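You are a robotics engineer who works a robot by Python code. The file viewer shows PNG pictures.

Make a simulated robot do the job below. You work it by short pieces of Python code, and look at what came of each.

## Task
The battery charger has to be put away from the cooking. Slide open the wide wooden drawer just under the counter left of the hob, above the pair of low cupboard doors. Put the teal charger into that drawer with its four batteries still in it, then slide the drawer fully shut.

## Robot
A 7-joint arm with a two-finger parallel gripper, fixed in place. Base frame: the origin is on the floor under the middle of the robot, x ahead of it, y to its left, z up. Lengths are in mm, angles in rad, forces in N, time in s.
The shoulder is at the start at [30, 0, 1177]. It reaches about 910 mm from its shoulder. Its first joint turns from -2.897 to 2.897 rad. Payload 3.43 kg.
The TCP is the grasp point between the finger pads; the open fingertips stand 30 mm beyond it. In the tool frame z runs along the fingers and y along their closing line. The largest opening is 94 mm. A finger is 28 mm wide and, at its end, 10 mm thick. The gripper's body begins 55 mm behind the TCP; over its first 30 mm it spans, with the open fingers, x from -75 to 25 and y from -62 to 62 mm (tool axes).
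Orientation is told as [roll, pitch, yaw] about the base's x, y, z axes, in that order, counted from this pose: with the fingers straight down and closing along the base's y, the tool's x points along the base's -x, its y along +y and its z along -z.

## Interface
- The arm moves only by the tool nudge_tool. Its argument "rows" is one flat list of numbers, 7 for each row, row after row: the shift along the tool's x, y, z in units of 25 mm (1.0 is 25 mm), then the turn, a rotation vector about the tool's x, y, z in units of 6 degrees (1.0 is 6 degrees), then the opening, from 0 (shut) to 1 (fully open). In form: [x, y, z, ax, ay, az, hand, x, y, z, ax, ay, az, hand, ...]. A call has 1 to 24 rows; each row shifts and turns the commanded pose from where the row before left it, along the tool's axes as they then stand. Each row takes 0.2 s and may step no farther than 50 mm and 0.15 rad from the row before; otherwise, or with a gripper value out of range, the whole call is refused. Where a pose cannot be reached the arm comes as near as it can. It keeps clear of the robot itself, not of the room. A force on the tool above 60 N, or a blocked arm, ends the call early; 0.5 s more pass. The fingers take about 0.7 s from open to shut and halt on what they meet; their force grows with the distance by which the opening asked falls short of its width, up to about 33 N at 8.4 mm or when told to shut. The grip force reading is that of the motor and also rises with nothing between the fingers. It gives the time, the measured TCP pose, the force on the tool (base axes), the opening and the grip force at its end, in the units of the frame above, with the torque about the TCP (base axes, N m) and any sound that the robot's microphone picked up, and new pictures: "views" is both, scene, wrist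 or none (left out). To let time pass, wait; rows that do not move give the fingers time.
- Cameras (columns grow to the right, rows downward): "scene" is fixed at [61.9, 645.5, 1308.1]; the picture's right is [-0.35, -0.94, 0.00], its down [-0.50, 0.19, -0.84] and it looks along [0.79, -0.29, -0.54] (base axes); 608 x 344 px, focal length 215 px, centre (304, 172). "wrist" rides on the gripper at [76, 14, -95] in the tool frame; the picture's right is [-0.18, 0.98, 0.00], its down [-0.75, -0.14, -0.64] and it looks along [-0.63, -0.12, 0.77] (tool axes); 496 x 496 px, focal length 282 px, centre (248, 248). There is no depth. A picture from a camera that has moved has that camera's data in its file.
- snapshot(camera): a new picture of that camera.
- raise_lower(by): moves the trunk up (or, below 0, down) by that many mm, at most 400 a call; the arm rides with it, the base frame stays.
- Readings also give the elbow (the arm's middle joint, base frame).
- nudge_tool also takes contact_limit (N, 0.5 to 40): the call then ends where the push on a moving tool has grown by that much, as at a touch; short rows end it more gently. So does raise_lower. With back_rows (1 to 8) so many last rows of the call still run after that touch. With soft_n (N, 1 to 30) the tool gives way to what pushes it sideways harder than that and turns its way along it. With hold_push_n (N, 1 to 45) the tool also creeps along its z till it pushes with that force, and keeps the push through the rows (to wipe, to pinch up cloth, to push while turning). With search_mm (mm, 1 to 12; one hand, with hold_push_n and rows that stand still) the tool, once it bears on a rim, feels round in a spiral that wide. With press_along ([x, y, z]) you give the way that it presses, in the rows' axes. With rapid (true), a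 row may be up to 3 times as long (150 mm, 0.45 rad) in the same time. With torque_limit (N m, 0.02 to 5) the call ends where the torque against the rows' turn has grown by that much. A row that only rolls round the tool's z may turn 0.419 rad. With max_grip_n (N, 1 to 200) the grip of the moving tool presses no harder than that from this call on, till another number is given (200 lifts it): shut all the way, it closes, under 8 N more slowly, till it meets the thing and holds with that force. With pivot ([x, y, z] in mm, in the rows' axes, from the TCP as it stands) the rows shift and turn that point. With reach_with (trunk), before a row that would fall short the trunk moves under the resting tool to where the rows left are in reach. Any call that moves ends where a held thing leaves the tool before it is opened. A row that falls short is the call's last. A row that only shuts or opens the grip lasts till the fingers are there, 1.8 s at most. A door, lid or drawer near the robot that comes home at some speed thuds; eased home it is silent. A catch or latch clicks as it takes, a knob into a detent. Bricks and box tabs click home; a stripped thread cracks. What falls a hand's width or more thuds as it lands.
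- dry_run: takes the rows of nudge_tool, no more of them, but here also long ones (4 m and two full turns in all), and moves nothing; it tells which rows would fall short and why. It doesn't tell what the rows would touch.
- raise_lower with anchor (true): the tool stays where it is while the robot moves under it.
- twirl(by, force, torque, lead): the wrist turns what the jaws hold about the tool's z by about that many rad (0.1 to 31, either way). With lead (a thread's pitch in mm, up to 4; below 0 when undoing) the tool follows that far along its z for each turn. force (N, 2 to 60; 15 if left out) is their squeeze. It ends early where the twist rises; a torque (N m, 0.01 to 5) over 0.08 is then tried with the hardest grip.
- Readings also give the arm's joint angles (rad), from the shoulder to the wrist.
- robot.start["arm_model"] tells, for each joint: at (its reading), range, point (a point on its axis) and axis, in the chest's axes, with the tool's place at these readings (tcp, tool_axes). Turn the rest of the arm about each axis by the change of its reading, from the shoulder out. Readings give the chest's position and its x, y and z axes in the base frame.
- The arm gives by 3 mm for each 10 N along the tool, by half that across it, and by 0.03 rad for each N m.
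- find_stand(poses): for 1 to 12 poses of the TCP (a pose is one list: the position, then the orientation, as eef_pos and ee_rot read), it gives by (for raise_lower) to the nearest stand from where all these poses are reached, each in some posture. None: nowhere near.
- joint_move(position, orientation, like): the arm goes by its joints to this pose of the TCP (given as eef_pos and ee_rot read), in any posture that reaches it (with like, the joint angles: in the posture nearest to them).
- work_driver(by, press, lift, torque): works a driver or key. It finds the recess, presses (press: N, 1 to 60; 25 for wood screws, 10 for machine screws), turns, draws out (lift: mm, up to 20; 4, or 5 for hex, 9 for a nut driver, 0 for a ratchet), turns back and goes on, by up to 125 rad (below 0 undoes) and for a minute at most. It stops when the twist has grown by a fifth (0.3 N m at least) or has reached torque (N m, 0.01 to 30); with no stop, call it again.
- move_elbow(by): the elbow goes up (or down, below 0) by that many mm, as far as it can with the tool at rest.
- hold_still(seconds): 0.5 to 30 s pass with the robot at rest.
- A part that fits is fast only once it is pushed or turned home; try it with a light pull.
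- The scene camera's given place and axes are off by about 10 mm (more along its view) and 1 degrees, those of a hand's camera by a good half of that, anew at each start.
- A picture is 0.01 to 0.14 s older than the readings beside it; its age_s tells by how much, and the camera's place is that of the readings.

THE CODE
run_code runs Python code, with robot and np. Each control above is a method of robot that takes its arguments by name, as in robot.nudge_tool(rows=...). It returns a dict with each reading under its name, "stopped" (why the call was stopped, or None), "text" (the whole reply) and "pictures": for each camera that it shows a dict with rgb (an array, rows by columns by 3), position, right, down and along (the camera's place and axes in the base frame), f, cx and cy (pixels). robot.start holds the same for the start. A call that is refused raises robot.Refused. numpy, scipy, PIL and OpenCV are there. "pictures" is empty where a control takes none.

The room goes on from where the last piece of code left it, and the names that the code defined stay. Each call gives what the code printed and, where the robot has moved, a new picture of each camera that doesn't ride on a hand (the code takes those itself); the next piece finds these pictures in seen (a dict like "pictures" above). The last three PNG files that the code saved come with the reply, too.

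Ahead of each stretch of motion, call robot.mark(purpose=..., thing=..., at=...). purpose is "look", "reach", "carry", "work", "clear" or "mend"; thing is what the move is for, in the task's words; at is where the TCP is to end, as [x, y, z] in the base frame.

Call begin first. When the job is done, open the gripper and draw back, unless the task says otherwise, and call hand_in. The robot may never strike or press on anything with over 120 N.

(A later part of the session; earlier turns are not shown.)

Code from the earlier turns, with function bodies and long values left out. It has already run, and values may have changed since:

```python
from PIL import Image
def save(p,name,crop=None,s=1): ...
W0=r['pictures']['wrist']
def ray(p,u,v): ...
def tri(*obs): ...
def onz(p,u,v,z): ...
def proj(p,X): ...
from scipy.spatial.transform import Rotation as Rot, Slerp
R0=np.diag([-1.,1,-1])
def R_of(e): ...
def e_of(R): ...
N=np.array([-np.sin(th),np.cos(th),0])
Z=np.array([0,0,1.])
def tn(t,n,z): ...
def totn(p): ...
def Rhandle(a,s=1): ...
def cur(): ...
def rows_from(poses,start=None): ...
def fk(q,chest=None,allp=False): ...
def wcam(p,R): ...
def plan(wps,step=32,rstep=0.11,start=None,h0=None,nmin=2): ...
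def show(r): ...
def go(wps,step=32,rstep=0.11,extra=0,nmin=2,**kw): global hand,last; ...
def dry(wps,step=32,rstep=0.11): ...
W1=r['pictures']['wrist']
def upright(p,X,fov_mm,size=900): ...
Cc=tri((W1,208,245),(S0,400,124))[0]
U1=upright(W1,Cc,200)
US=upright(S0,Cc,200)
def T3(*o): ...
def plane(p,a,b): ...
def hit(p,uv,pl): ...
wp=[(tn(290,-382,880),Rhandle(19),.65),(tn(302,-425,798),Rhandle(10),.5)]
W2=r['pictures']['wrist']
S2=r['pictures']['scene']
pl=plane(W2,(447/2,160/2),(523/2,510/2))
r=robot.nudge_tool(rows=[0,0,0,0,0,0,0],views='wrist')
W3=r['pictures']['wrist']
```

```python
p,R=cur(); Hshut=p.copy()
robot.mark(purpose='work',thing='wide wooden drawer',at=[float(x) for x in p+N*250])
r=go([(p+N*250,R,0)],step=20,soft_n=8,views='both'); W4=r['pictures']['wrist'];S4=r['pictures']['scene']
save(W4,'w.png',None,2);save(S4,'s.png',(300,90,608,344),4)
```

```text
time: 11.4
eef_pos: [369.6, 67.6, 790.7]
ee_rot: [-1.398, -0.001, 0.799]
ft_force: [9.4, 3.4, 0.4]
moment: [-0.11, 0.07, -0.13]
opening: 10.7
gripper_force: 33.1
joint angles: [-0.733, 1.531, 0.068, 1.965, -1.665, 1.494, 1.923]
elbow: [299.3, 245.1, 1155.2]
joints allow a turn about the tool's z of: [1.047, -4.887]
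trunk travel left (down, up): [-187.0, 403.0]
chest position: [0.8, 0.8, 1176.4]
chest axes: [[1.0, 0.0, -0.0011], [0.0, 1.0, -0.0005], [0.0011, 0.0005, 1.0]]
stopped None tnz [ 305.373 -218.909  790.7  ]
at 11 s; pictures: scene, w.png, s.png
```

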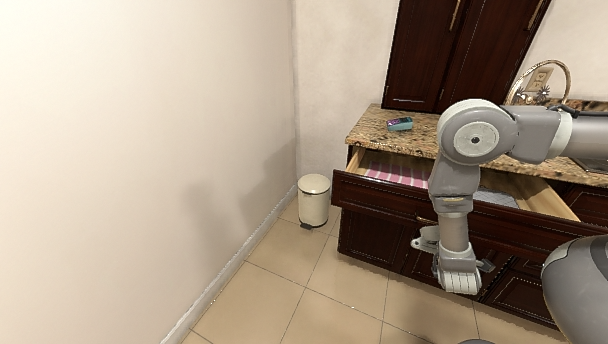

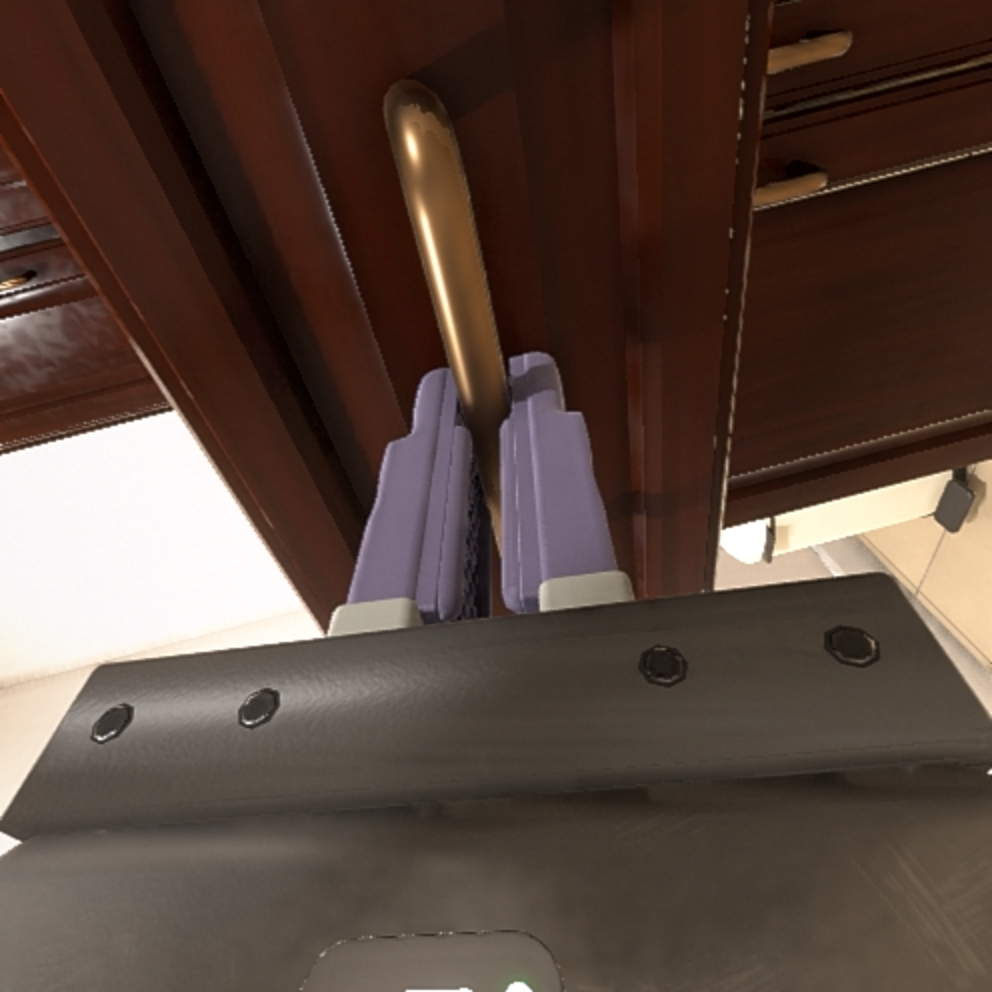

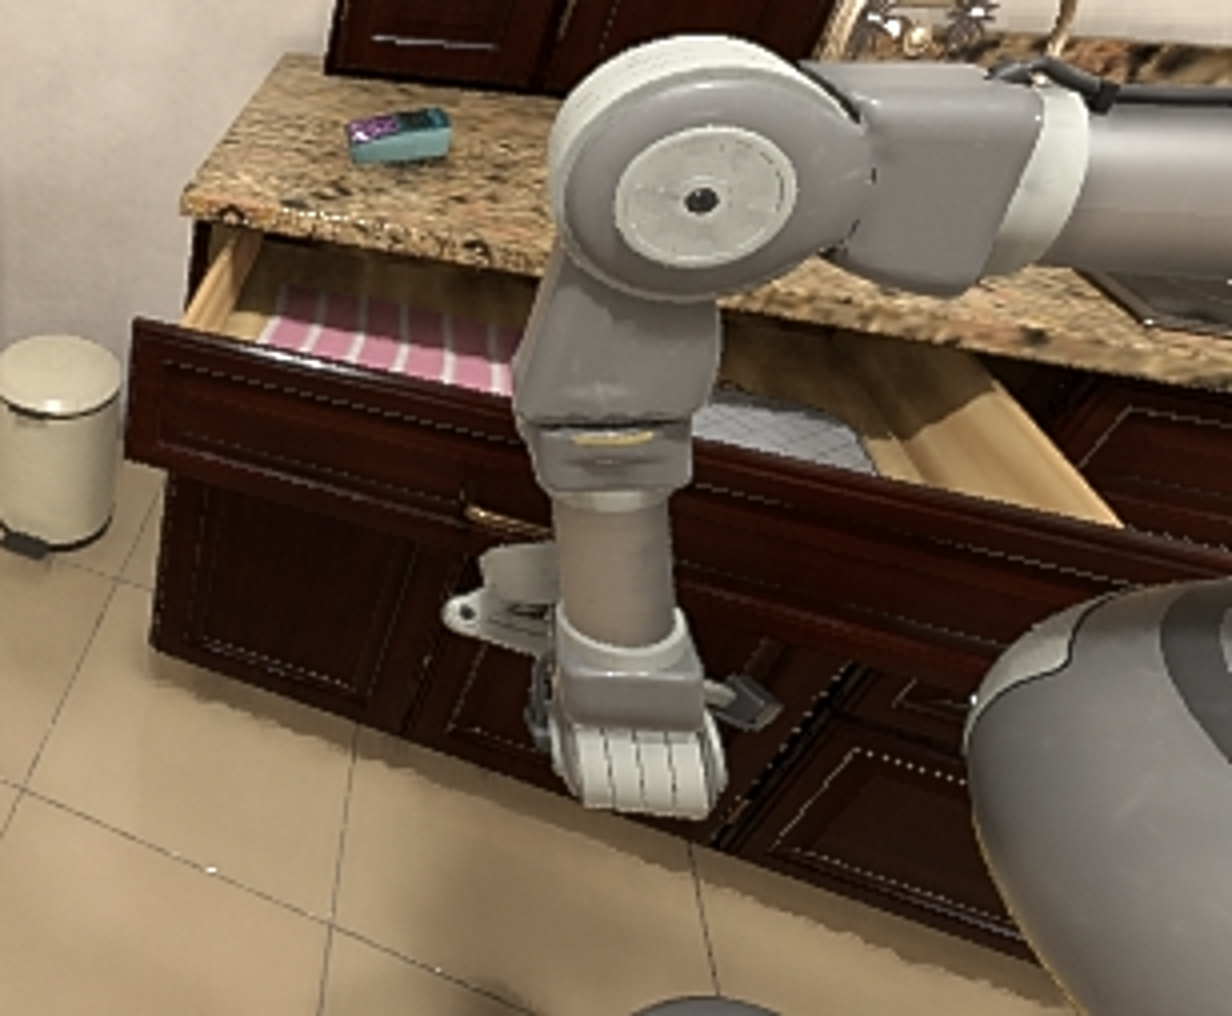

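```python
Hopen,Rh=cur()
th=np.radians(45.1); T=np.array([np.cos(th),np.sin(th),0]); N=np.array([-np.sin(th),np.cos(th),0])
C=np.array([828.,-122,950]);print(totn(Hshut),totn(Hopen),totn(C))
def Rg(az,phi,roll=0):
    return Rot.from_euler('z',np.radians(az)).as_matrix()@Rot.from_euler('x',np.radians(roll)).as_matrix()@Rot.from_euler('y',-np.radians(phi)).as_matrix()@R0
for P_,R_ in[(tn(300,-400,1040),Rhandle(75)),(tn(310,-340,1020),Rg(35,0,-20)),(tn(310,-350,1030),Rg(25,5,-15)),(tn(320,-380,1040),Rg(20,10,-10))]:
    c=wcam(P_,R_);print(P_,proj(c,C),[proj(c,tn(t,-380,740)) for t in(200,300,400,500)])
wp=[(tn(309,-178,799),Rhandle(12),.5),(tn(309,-185,890),Rhandle(35),.7),(tn(310,-350,1030),Rg(25,5,-15),1)]
dry(wp)
for az,phi in[(58,60),(45,60),(45,70),(40,50),(40,60),(35,45),(35,50),(30,40),(30,45),(25,35),(25,40),(20,35),(10,30)]:
    G=np.array([812,-140,955.]);R_=Rg(az,phi)
    print(az,phi,round(np.linalg.norm(G-205*R_[:,2]-[30,0,1177])),robot.dry_run(rows=rows_from(wp+[(G-R_[:,2]*80,R_,1),(G,R_,1)]))['text'])
```

```text
[ 310.037 -462.707  790.5  ] [ 308.774 -214.085  790.7  ] [ 498.044 -672.622  950.   ]
[ 495.097  -69.847 1040.   ] [105.98  305.316] [array([330.066, -41.784]), array([330.065,  78.422]), array([330.064, 159.994]), array([330.064, 218.979])]
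[ 459.656  -20.411 1020.   ] [115.392 320.164] [array([270.703, -28.519]), array([296.445,  84.075]), array([314.706, 163.947]), array([328.333, 223.551])]
[ 466.739  -27.47  1030.   ] [149.507 330.331] [array([237.257, -45.04 ]), array([282.815,  63.671]), array([315.083, 140.671]), array([339.137, 198.069])]
[ 495.048  -41.562 1040.   ] [170.279 319.165] [array([ 215.868, -112.879]), array([277.332,  13.2  ]), array([318.442,  97.529]), array([347.873, 157.9  ])]
13 every row is in reach
58 60 756 would fall short: row 4, 5 (row 4: the arm is stretched; short by 28.0 mm and 0.087 rad; no clear posture reaches the last pose from here; with reach_with the robot looks for a place from which the rows are in reach)
45 60 718 would fall short: row 5 (row 5: the arm is stretched; short by 28.0 mm and 0.0 rad; no clear posture reaches the last pose from here; it does with the tool turned by [-0.192, -0.192, -0.454] rad about the base axes; with reach_with the robot looks for a place from which the rows are in reach)
45 70 719 would fall short: row 5 (row 5: the arm is stretched; short by 30.0 mm and 0.0 rad; the last pose is in reach with the trunk moved by -100.0 mm; with reach_with the robot looks for a place from which the rows are in reach)
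40 50 710 would fall short: row 5 (row 5: the arm is stretched; short by 6.0 mm and 0.0 rad; the last pose is in reach with the trunk moved by -50.0 mm; with reach_with the robot looks for a place from which the rows are in reach)
40 60 704 every row is in reach
35 45 704 every row is in reach
35 50 699 every row is in reach
30 40 702 every row is in reach
30 45 694 every row is in reach
25 35 704 every row is in reach
25 40 694 every row is in reach
20 35 697 every row is in reach
10 30 701 every row is in reach
at 11 s; pictures: scene
```

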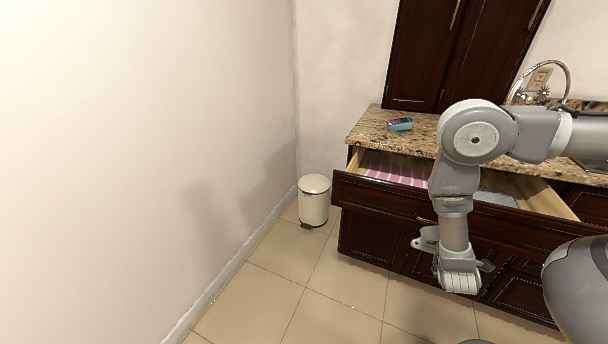

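```python
robot.mark(purpose='clear',thing='drawer handle',at=[float(x) for x in Hopen])
r=robot.nudge_tool(rows=[0,0,0,0,0,0,.4]);last=r;hand=.4;show(r)
robot.mark(purpose='reach',thing='teal charger',at=[812.,-140.,955.])
wp=[(tn(309,-172,799),Rhandle(12),.4),(tn(309,-180,900),Rhandle(35),.5),(tn(310,-350,1030),Rg(25,5,-15),1)]
dry(wp)
r=go(wp,views='both'); W5=r['pictures']['wrist'];S5=r['pictures']['scene']
save(W5,'w.png',None,2);save(S5,'s.png',(300,40,608,294),4)
```

```text
time: 12.9
eef_pos: [370.6, 68.1, 790.7]
ee_rot: [-1.398, -0.001, 0.799]
ft_force: [0.0, -0.3, -0.3]
mean force: [0.26, 0.09, 0.28]
moment: [-0.01, 0.03, 0.02]
opening: 37.7
gripper_force: 0.1
joint angles: [-0.733, 1.529, 0.066, 1.963, -1.665, 1.492, 1.918]
elbow: [299.9, 246.4, 1154.5]
joints allow a turn about the tool's z of: [1.047, -4.887]
trunk travel left (down, up): [-186.0, 404.0]
chest position: [0.6, 0.6, 1176.4]
chest axes: [[1.0, 0.0, -0.0002], [0.0, 1.0, -0.0001], [0.0002, 0.0001, 1.0]]
stopped None tnz [ 309.834 -214.441  790.7  ]
13 every row is in reach
time: 16.1
eef_pos: [463.7, -30.5, 1030.9]
ee_rot: [-0.253, -0.083, 0.457]
ft_force: [-0.6, -0.5, 0.3]
moment: [0.0, 0.02, -0.02]
opening: 94.0
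gripper_force: 0.0
joint angles: [0.354, 0.464, 0.445, 2.154, -0.846, 0.532, 0.321]
elbow: [218.2, -52.9, 1486.6]
joints allow a turn about the tool's z of: [4.538, -3.665]
trunk travel left (down, up): [-186.0, 404.0]
chest position: [0.7, 0.4, 1176.5]
chest axes: [[1.0, 0.0, -0.0002], [0.0, 1.0, 0.0], [0.0002, 0.0, 1.0]]
stopped None tnz [ 305.708 -349.986 1030.9  ]
at 16 s; pictures: scene, w.png, s.png
```

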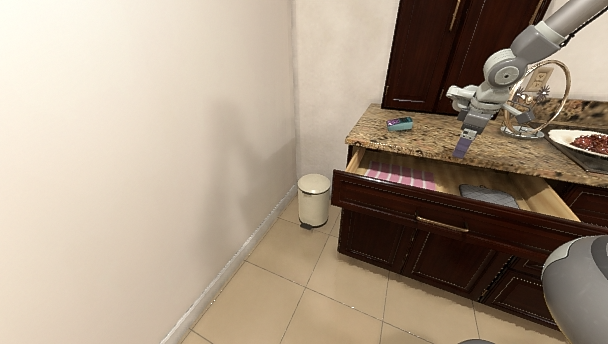

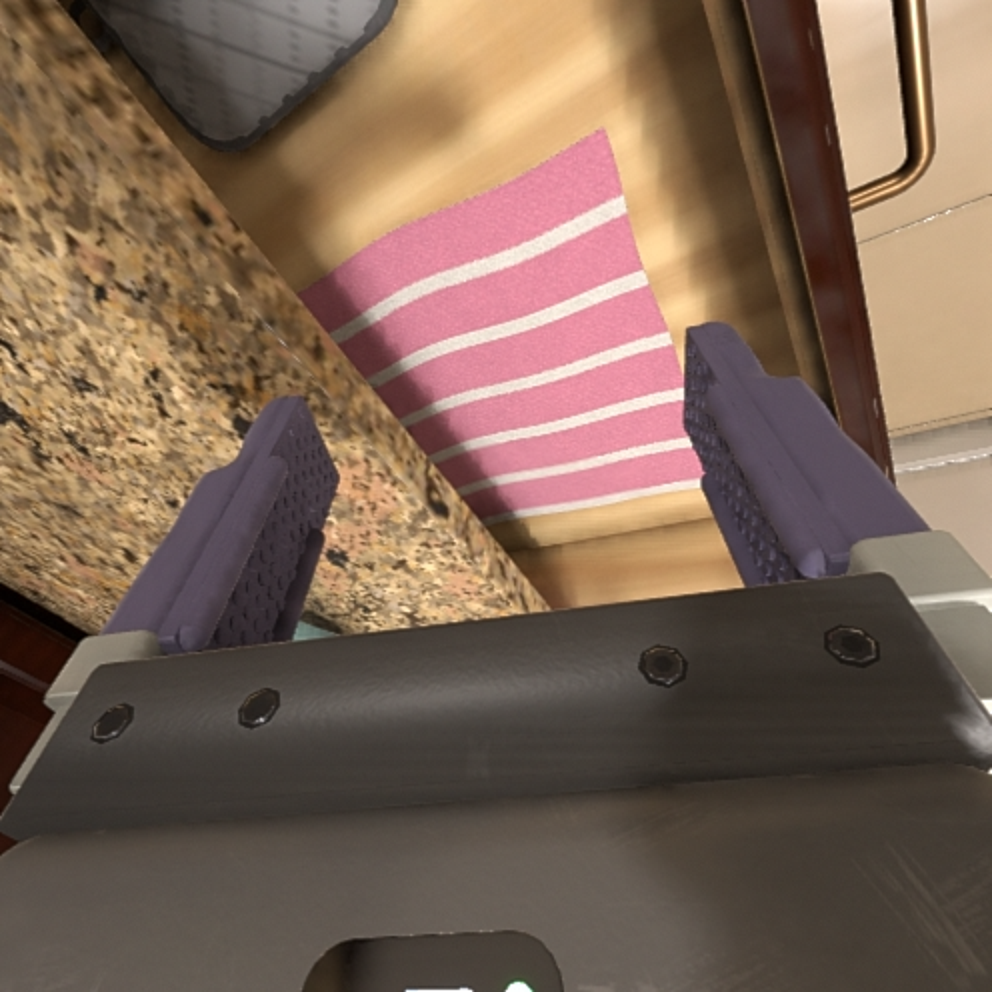

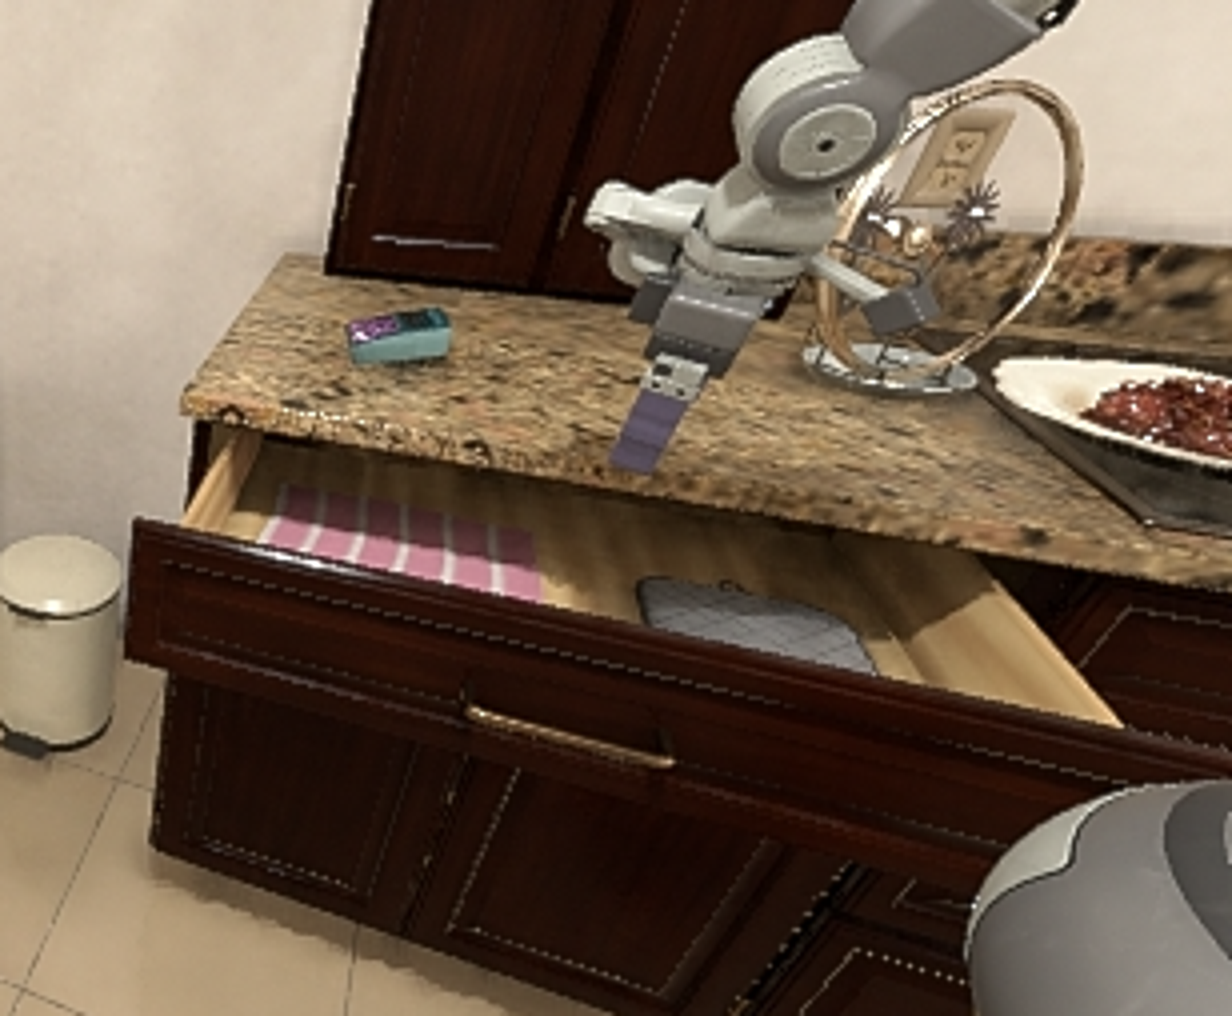

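```python
T3((W5,226/2,149/2),(S5,460.4,185.4))
pl=plane(W5,(604/2,128/2),(300/2,291/2))
for uv in[(300+533/4,40+535/4),(300+541/4,40+595/4)]: print('towel edge',totn(hit(S5,uv,pl)))
for z in(725,740):
    print(z)
    for nm,uv in[('towel',(604,128)),('towel',(300,291)),('towel',(700,482)),('holder',(228,150)),('holder',(385,25)),('holder',(95,15)),('side',(510,552)),('side',(712,517))]:
        print(' ',nm,totn(onz(W5,uv[0]/2,uv[1]/2,z)))
    for nm,uv in[('towel',(533,535)),('towel',(541,595)),('towel',(285,485)),('holder',(641,582)),('holder',(850,625))]:
        print('  S',nm,totn(onz(S5,300+uv[0]/4,40+uv[1]/4,z)))
for nm,uv,z in[('front inner',(742,0),862),('front inner',(835,410),862),('front outer',(815,0),862),('box inner',(703,0),840),('box inner',(800,370),840),('counter',(58,0),890),('counter',(550,607),890),('handle',(912,60),789)]:
    print(nm,totn(onz(W5,uv[0]/2,uv[1]/2,z)))
print(totn(W5['position']))
print('camera body',[ (R_of(last['ee_rot']).T@(hit(S5,(300+u/4,40+v/4),(R_of(last['ee_rot'])[:,1],R_of(last['ee_rot'])[:,1]@W5['position']))-cur()[0])) for u,v in[(880,338),(938,318),(922,285),(860,305),(590,205),(615,270)]])
print('wall cab',totn(onz(S5,300+327/4,40+272/4,916)),totn(onz(S5,300+778/4,40+318/4,916)),'ornament',totn(onz(S5,300+880/4,40+392/4,916)))
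```

```text
[ 542.857 -261.768  751.491] [ 197.767 -569.302  751.491] [6.8, 6.8]
towel edge [ 296.782 -616.755  752.688]
towel edge [ 299.185 -468.908  765.098]
725
  towel [ 310.21  -359.607  725.   ]
  towel [ 301.778 -623.084  725.   ]
  towel [ 605.41  -392.163  725.   ]
  holder [ 202.057 -593.673  725.   ]
  holder [ 206.572 -448.569  725.   ]
  holder [ 108.818 -612.706  725.   ]
  side [ 651.589 -622.084  725.   ]
  side [ 653.603 -395.255  725.   ]
  S towel [ 286.605 -668.03   725.   ]
  S towel [ 284.287 -533.943  725.   ]
  S towel [ 588.368 -668.164  725.   ]
  S holder [ 178.764 -608.807  725.   ]
  S holder [ -13.384 -610.757  725.   ]
740
  towel [ 307.485 -356.773  740.   ]
  towel [ 299.38  -610.035  740.   ]
  towel [ 591.24  -388.067  740.   ]
  holder [ 203.525 -581.764  740.   ]
  holder [ 207.865 -442.286  740.   ]
  holder [ 113.901 -600.06   740.   ]
  side [ 635.629 -609.074  740.   ]
  side [ 637.565 -391.04   740.   ]
  S towel [ 292.119 -640.252  740.   ]
  S towel [ 289.86  -509.614  740.   ]
  S towel [ 586.119 -640.383  740.   ]
  S holder [ 187.051 -582.552  740.   ]
  S holder [  -0.153 -584.452  740.   ]
front inner [ 273.085 -281.245  862.   ]
front inner [ 447.477 -281.397  862.   ]
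front outer [ 283.854 -262.348  862.   ]
box inner [ 269.537 -292.132  840.   ]
box inner [ 434.304 -291.927  840.   ]
counter [ 154.863 -482.769  890.   ]
counter [ 541.098 -482.     890.   ]
handle [ 334.975 -226.019  789.   ]
[ 239.917 -286.515 1111.9  ]
camera body [array([  92.487,   15.559, -103.211]), array([ 109.851,   15.559, -123.9  ]), array([  93.969,   15.559, -140.809]), array([  74.292,   15.559, -120.482]), array([ -88.629,   15.559, -144.46 ]), array([ -58.148,   15.559, -103.453])]
wall cab [  616.62  -1030.661   916.   ] [   26.633 -1059.544   916.   ] ornament [ -11.464 -803.817  916.   ]
at 16 s; pictures: none, as the robot has not moved
```

```python
wp=[(np.array([735.,-165,1040]),Rg(28,32),1)]
dry(wp)
r=go(wp,views='both'); W6=r['pictures']['wrist'];S6=r['pictures']['scene']
U6=upright(W6,Cc,180)
save(W6,'w.png',None,2);save(U6,'u.png');save(S6,'s.png',(340,30,540,180),5)
```

```text
11 every row is in reach
time: 18.8
eef_pos: [734.4, -164.4, 1041.0]
ee_rot: [-0.01, -0.551, 0.494]
ft_force: [-0.6, -0.7, -0.3]
moment: [0.02, 0.05, 0.01]
opening: 94.0
gripper_force: 0.0
joint angles: [0.716, 1.18, 0.888, 1.028, -0.541, 0.777, -0.604]
elbow: [308.2, -204.7, 1294.3]
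joints allow a turn about the tool's z of: [4.189, -2.618]
trunk travel left (down, up): [-186.0, 404.0]
chest position: [0.7, 0.2, 1176.1]
chest axes: [[1.0, 0.0, -0.0002], [0.0, 1.0, 0.0002], [0.0002, -0.0002, 1.0]]
stopped None tnz [ 401.941 -636.25  1041.   ]
at 19 s; pictures: scene, w.png, u.png, s.png
```

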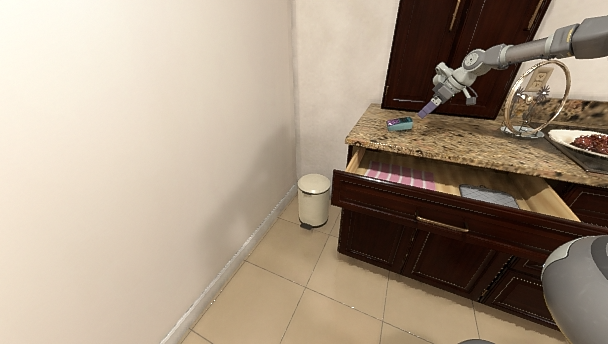

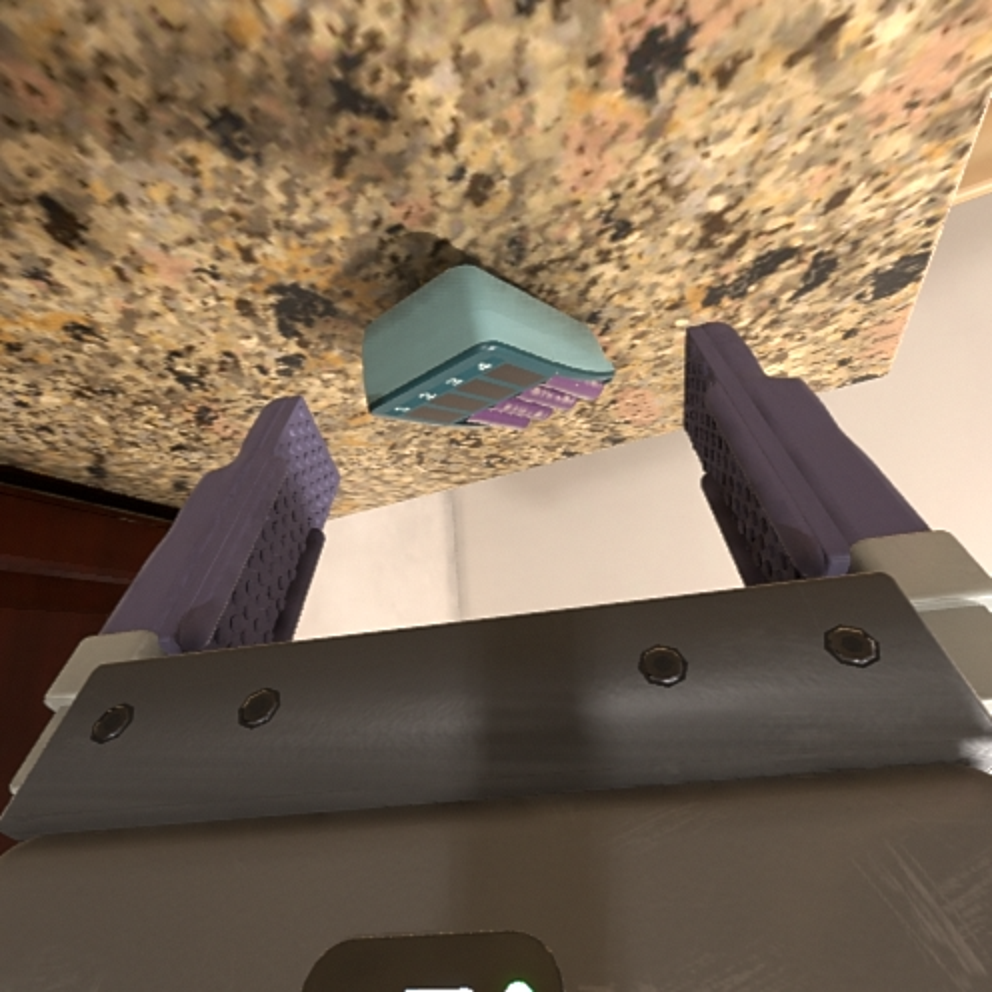

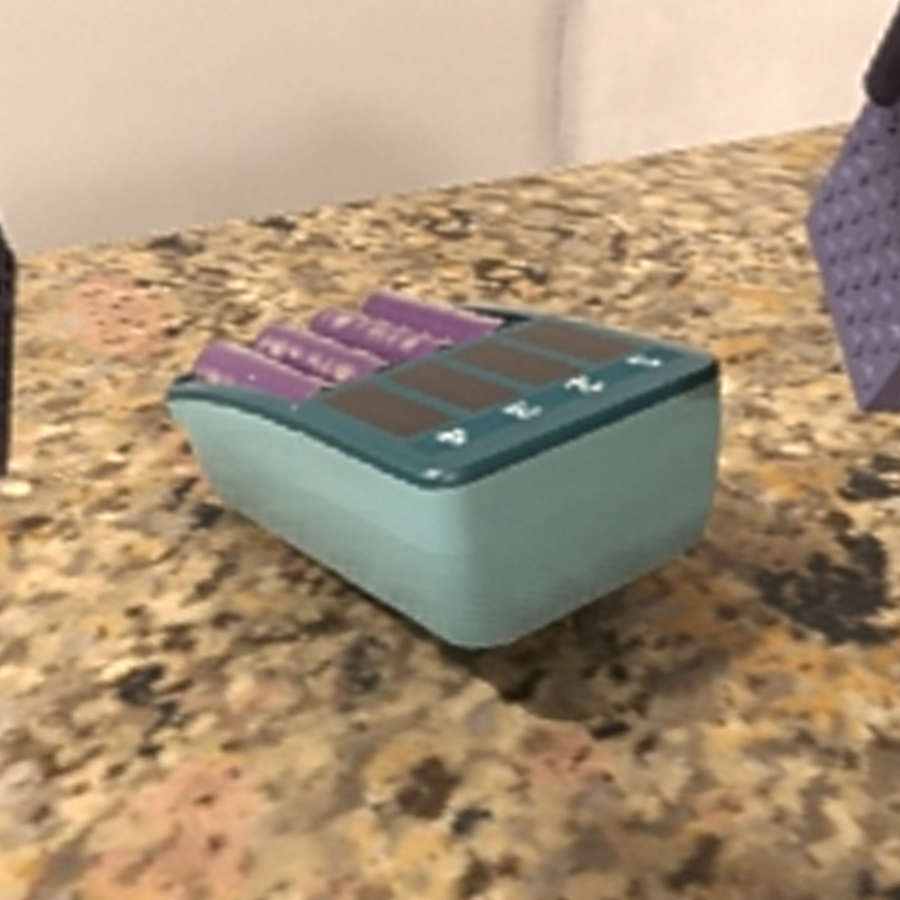

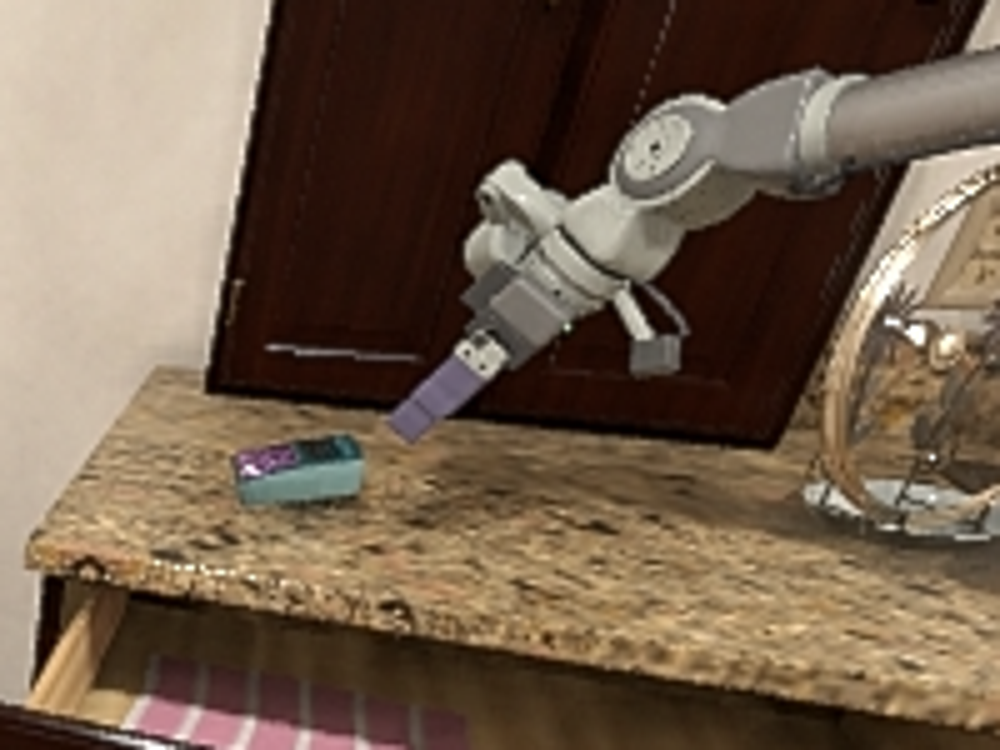

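```python
obs={'tnl':((148,485),(222,530),(168,402)),'tnr':((578,405),(685,372),(455,492)),'tfr':((679,345),(610,285),(720,376)),'bnl':((205,585),(265,635),(224,505)),'bnr':((592,567),(698,515),(475,652)),'bfr':((690,488),None,(706,541))}
K={}
for k,(a,b,c) in obs.items():
    x2=tri((U1,*a),(U6,*c)); x3=tri((U1,*a),(U6,*c),(US,*b)) if b else x2
    K[k]=x2[0];print(k,x2,x3)
for a,b in[('tnr','tnl'),('bnr','bnl'),('tnr','tfr'),('bnr','bfr')]:
    d=K[b]-K[a];print(a,b,np.linalg.norm(d),np.degrees(np.arctan2(d[1],d[0])),d[2])
T3((U1,775,545),(U6,825,585));T3((U1,418,802),(W6,658/2,52/2));T3((W0,641/2,527/2),(W6,658/2,52/2))
for z in (970,):
    a,b=onz(U6,480,477,z),onz(U6,700,386,z);d=b-a;print(np.degrees(np.arctan2(d[1],d[0])))
    a,b=onz(U6,408,438,z),onz(U6,636,346,z);d=b-a;print(np.degrees(np.arctan2(d[1],d[0])),np.linalg.norm(d))
    a,b=onz(U6,510,637,z),onz(U6,680,553,z);d=b-a;print(np.degrees(np.arctan2(d[1],d[0])))
    a,b=onz(U6,215,341,955),onz(U6,378,292,955);d=b-a;print(np.degrees(np.arctan2(d[1],d[0])),np.linalg.norm(d),a,b)
```

```text
tnl (array([830.566, -62.204, 940.571]), [1.1, 1.1]) (array([829.569, -62.771, 941.95 ]), [2.0, 0.5, 1.6])
tnr (array([ 779.755, -149.348,  969.749]), [1.4, 1.4]) (array([ 776.646, -149.843,  971.173]), [1.7, 1.8, 0.8])
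tfr (array([ 832.952, -180.863,  968.977]), [1.6, 1.6]) (array([ 827.333, -180.923,  972.013]), [2.9, 1.3, 1.8])
bnl (array([829.649, -74.124, 916.79 ]), [0.9, 0.9]) (array([829.211, -74.262, 916.925]), [0.8, 1.0, 0.2])
bnr (array([ 782.587, -152.564,  934.782]), [2.2, 2.2]) (array([ 776.723, -153.405,  937.817]), [2.5, 3.4, 1.8])
bfr (array([ 826.784, -183.009,  936.934]), [1.3, 1.3]) (array([ 826.784, -183.009,  936.934]), [1.3, 1.3])
tnr tnl 105.01018067376675 59.754367584459445 -29.178417901992134
bnr bnl 93.22801950120959 59.03708574030995 -17.992461722643043
tnr tfr 61.83610698569353 -30.643209117210475 -0.772479279623667
bnr bfr 53.71103945191209 -34.56054483377281 2.151990207131689
[ 846.724 -206.962  916.859] [ 451.079 -745.857  916.859] [2.8, 2.8]
[ 712.663 -111.274  914.12 ] [ 424.229 -583.353  914.12 ] [0.0, 0.0]
[ 714.872 -108.833  910.11 ] [ 427.517 -583.194  910.11 ] [0.2, 0.2]
-32.62575516404343
-30.97749340354997 53.83321688894017
-32.97899911400027
-33.13012369640519 42.181326420387535 [837.718 -71.041 955.   ] [873.042 -94.095 955.   ]
at 19 s; pictures: none, as the robot has not moved
```

```python
from PIL import ImageDraw
def overlay(p,segs,name,s=1):
    im=Image.fromarray(p['rgb']);im=im.resize((im.width*s,im.height*s),Image.BICUBIC);d=ImageDraw.Draw(im)
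    for pts,c in segs: d.line([tuple(proj(p,x)*s) for x in pts],fill=c,width=1)
    im.save(name)
def fingers(p,R,o=94,c='lime'):
    return [([p+R@np.array([x,s*o/2,z]) for x,z in[(14,-25),(14,30),(-14,30),(-14,-25)]],c) for s in(1,-1)]
G0=np.array([802.3,-155.3,957]);RG0=Rg(33,50)
overlay(W6,fingers(*cur())+fingers(G0,RG0,c='red'),'w.png',2)
overlay(U6,fingers(G0,RG0,c='red'),'u.png')
dry([(G0-RG0[:,2]*45,RG0,1),(G0,RG0,1)])
dry([(G0-RG0[:,2]*45,RG0,1),(G0,RG0,1),(np.array([752,-117,957.]),Rg(25,45),1),(np.array([820,-101,952.]),Rg(25,45),1)])
```

```text
6 every row is in reach
10 every row is in reach
at 19 s; pictures: scene, w.png, u.png
```

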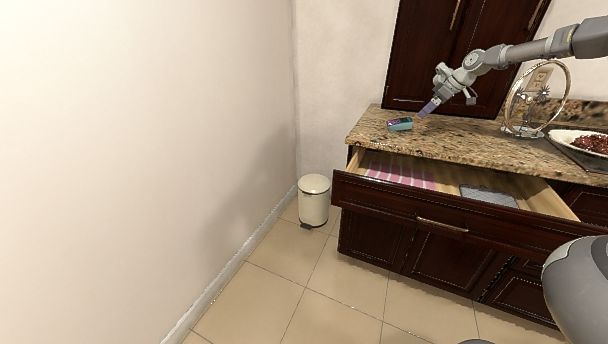

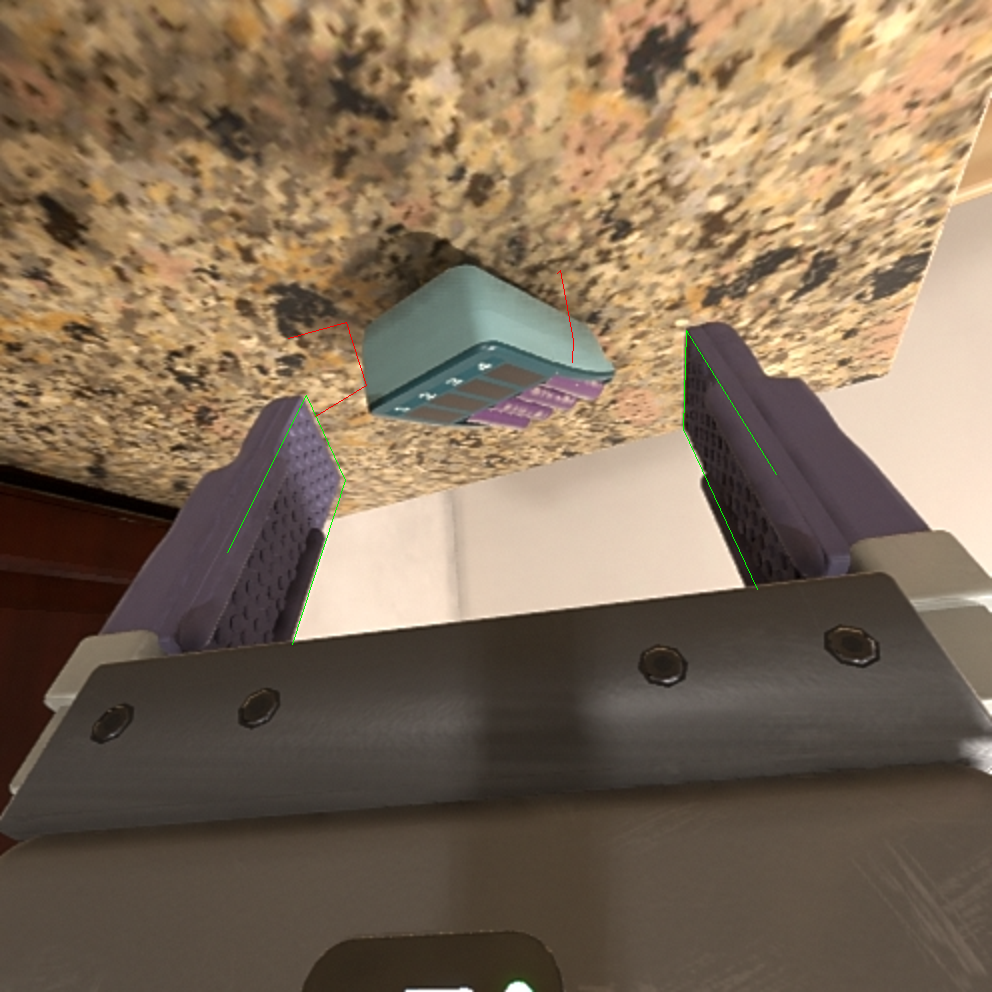

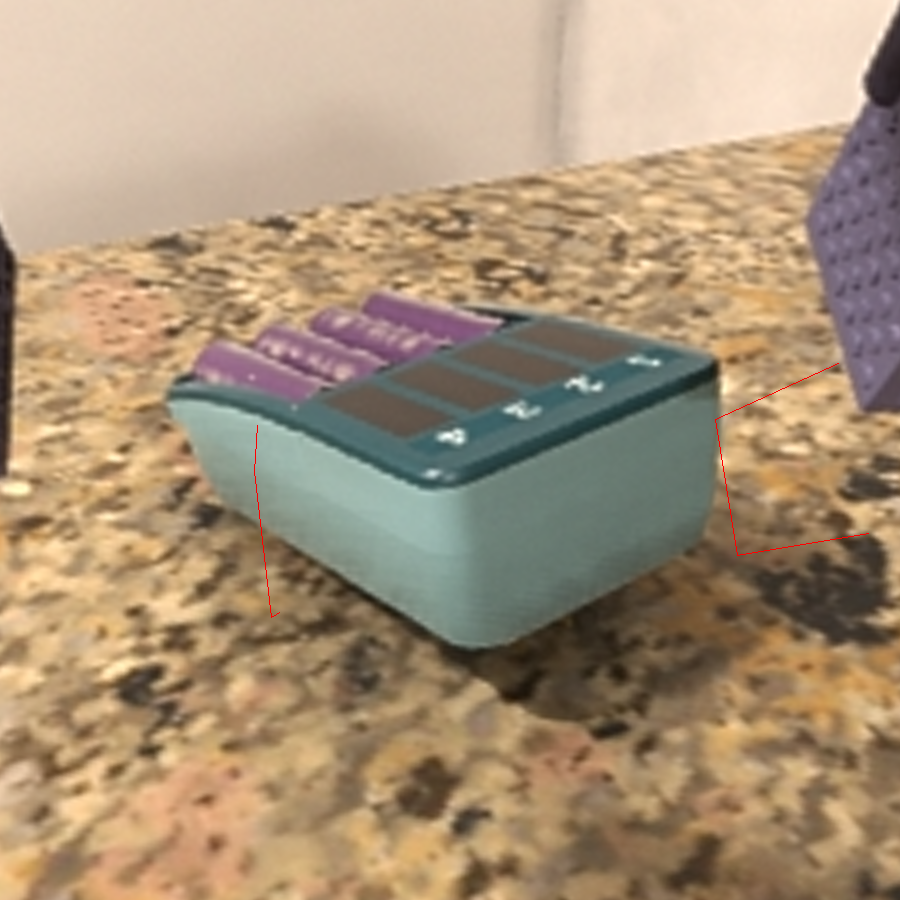

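```python
G0=np.array([802.5,-156.3,957])
robot.mark(purpose='reach',thing='teal charger',at=[float(x) for x in G0])
r=go([(G0-RG0[:,2]*38+Z*5,RG0,1),(G0,RG0,1)],step=18,rstep=.08,views='both'); W7=r['pictures']['wrist'];S7=r['pictures']['scene']
U7=upright(W7,G0+[5,5,-5],170)
save(W7,'w.png',None,2);save(U7,'u.png');save(S7,'s.png',(360,60,500,165),7)
```

```text
time: 21.0
eef_pos: [805.0, -155.7, 957.5]
ee_rot: [0.004, -0.882, 0.572]
ft_force: [-0.3, -1.2, 0.1]
moment: [-0.01, 0.04, -0.01]
opening: 94.0
gripper_force: 0.1
joint angles: [0.632, 1.581, 1.155, 0.613, -0.456, 0.714, -1.073]
elbow: [346.9, -188.3, 1155.6]
joints allow a turn about the tool's z of: [4.363, -2.094]
trunk travel left (down, up): [-186.0, 404.0]
chest position: [0.9, 0.4, 1176.1]
chest axes: [[1.0, 0.0, -0.0005], [0.0, 1.0, 0.0], [0.0005, 0.0, 1.0]]
stopped None tnz [ 457.938 -680.118  957.5  ]
at 21 s; pictures: scene, w.png, u.png, s.png
```

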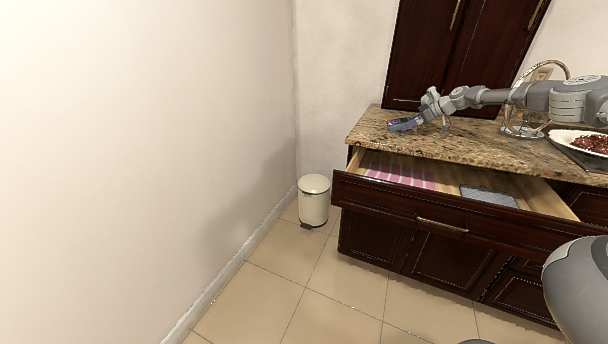

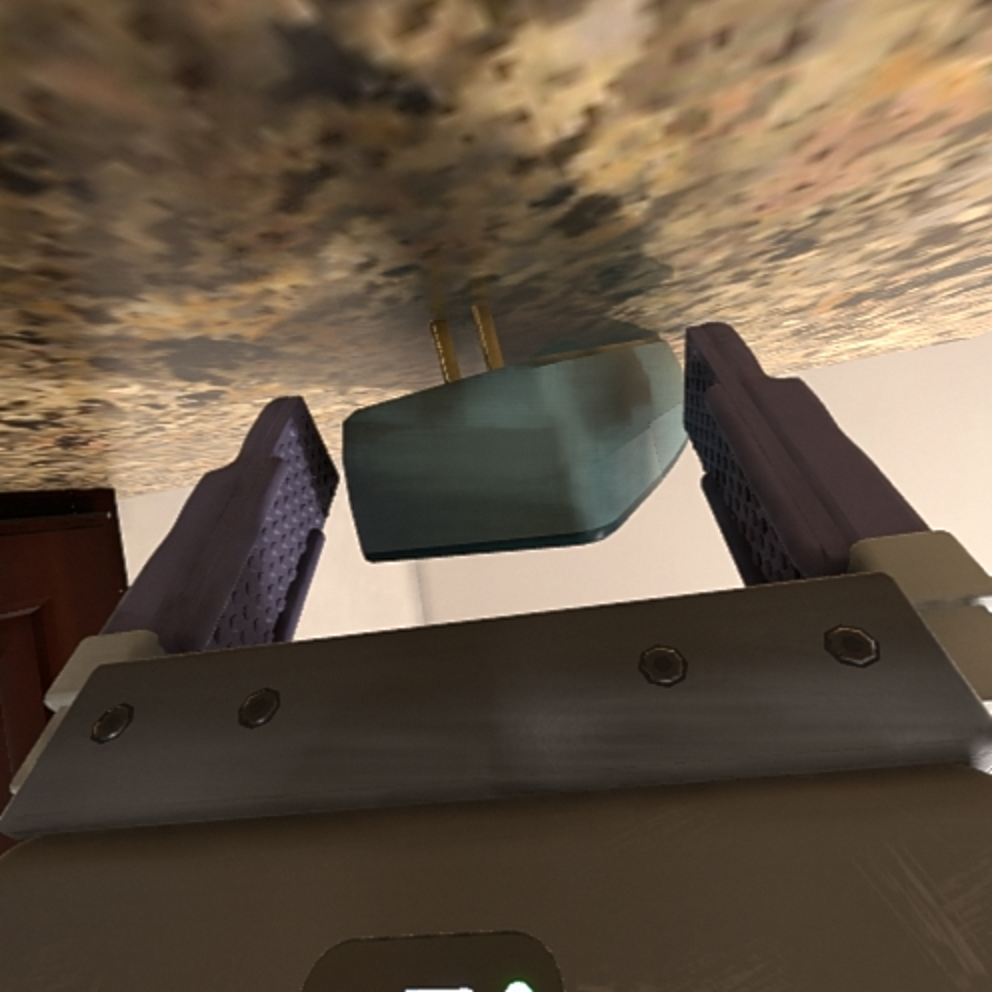

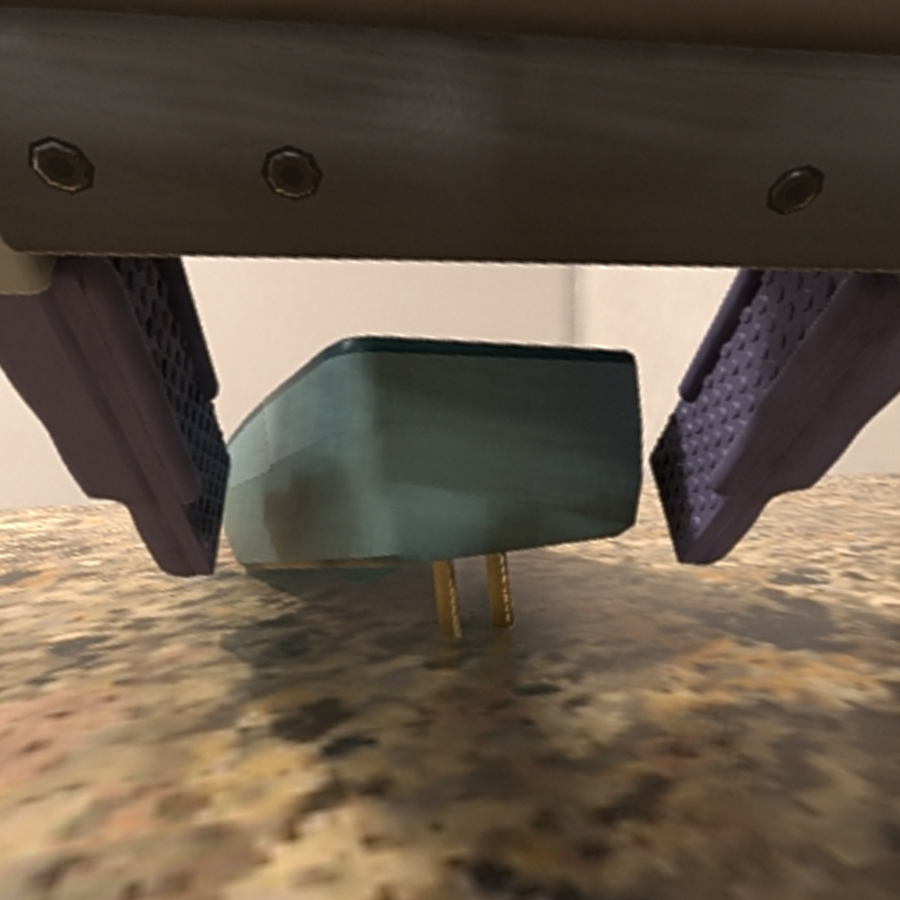

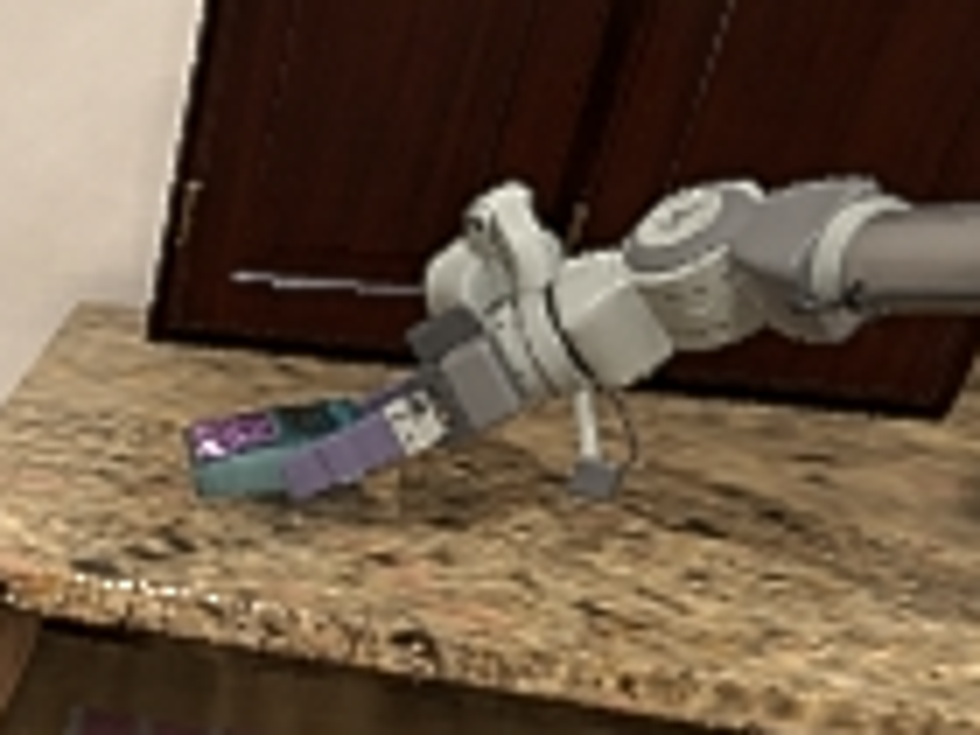

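```python
T3((U7,452,637),(U1,563,620)); T3((U7,630,352),(U6,714,362));T3((U7,357,352),(U6,447,490))
print(onz(U7,452,637,914.5),onz(U7,505,627,914.5))
G1=np.array([754,-115,957.5])
robot.mark(purpose='work',thing='teal charger',at=[float(x) for x in G1])
r=go([(np.array([775.3,-135.6,957.5]),Rg(29,49),1),(G1,Rg(25,47),1)],step=7,rstep=.04,views='both'); W8=r['pictures']['wrist'];S8=r['pictures']['scene']
U8=upright(W8,G1+[5,5,-5],170)
save(U8,'u.png');save(S8,'s.png',(360,60,500,165),7)
```

```text
[ 806.388 -152.048  914.754] [ 461.505 -678.523  914.754] [1.6, 1.6]
[ 835.944 -178.228  971.42 ] [ 463.823 -717.938  971.42 ] [0.1, 0.1]
[ 783.642 -146.344  968.679] [ 449.489 -658.385  968.679] [0.5, 0.5]
[ 811.585 -149.634  914.5  ] [ 822.154 -156.584  914.5  ]
time: 24.3
eef_pos: [751.4, -114.8, 956.0]
ee_rot: [-0.003, -0.82, 0.441]
ft_force: [-0.5, -0.3, -0.1]
moment: [-0.01, -0.02, -0.01]
opening: 94.0
gripper_force: 0.0
joint angles: [0.745, 1.321, 0.899, 1.216, -0.541, 0.293, -0.62]
elbow: [314.4, -221.5, 1246.0]
joints allow a turn about the tool's z of: [4.887, -2.793]
trunk travel left (down, up): [-186.0, 404.0]
chest position: [1.0, -0.3, 1174.5]
chest axes: [[1.0, 0.0, -0.0003], [0.0, 1.0, 0.0001], [0.0003, -0.0001, 1.0]]
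stopped None tnz [ 449.074 -613.281  956.   ]
at 24 s; pictures: scene, u.png, s.png
```

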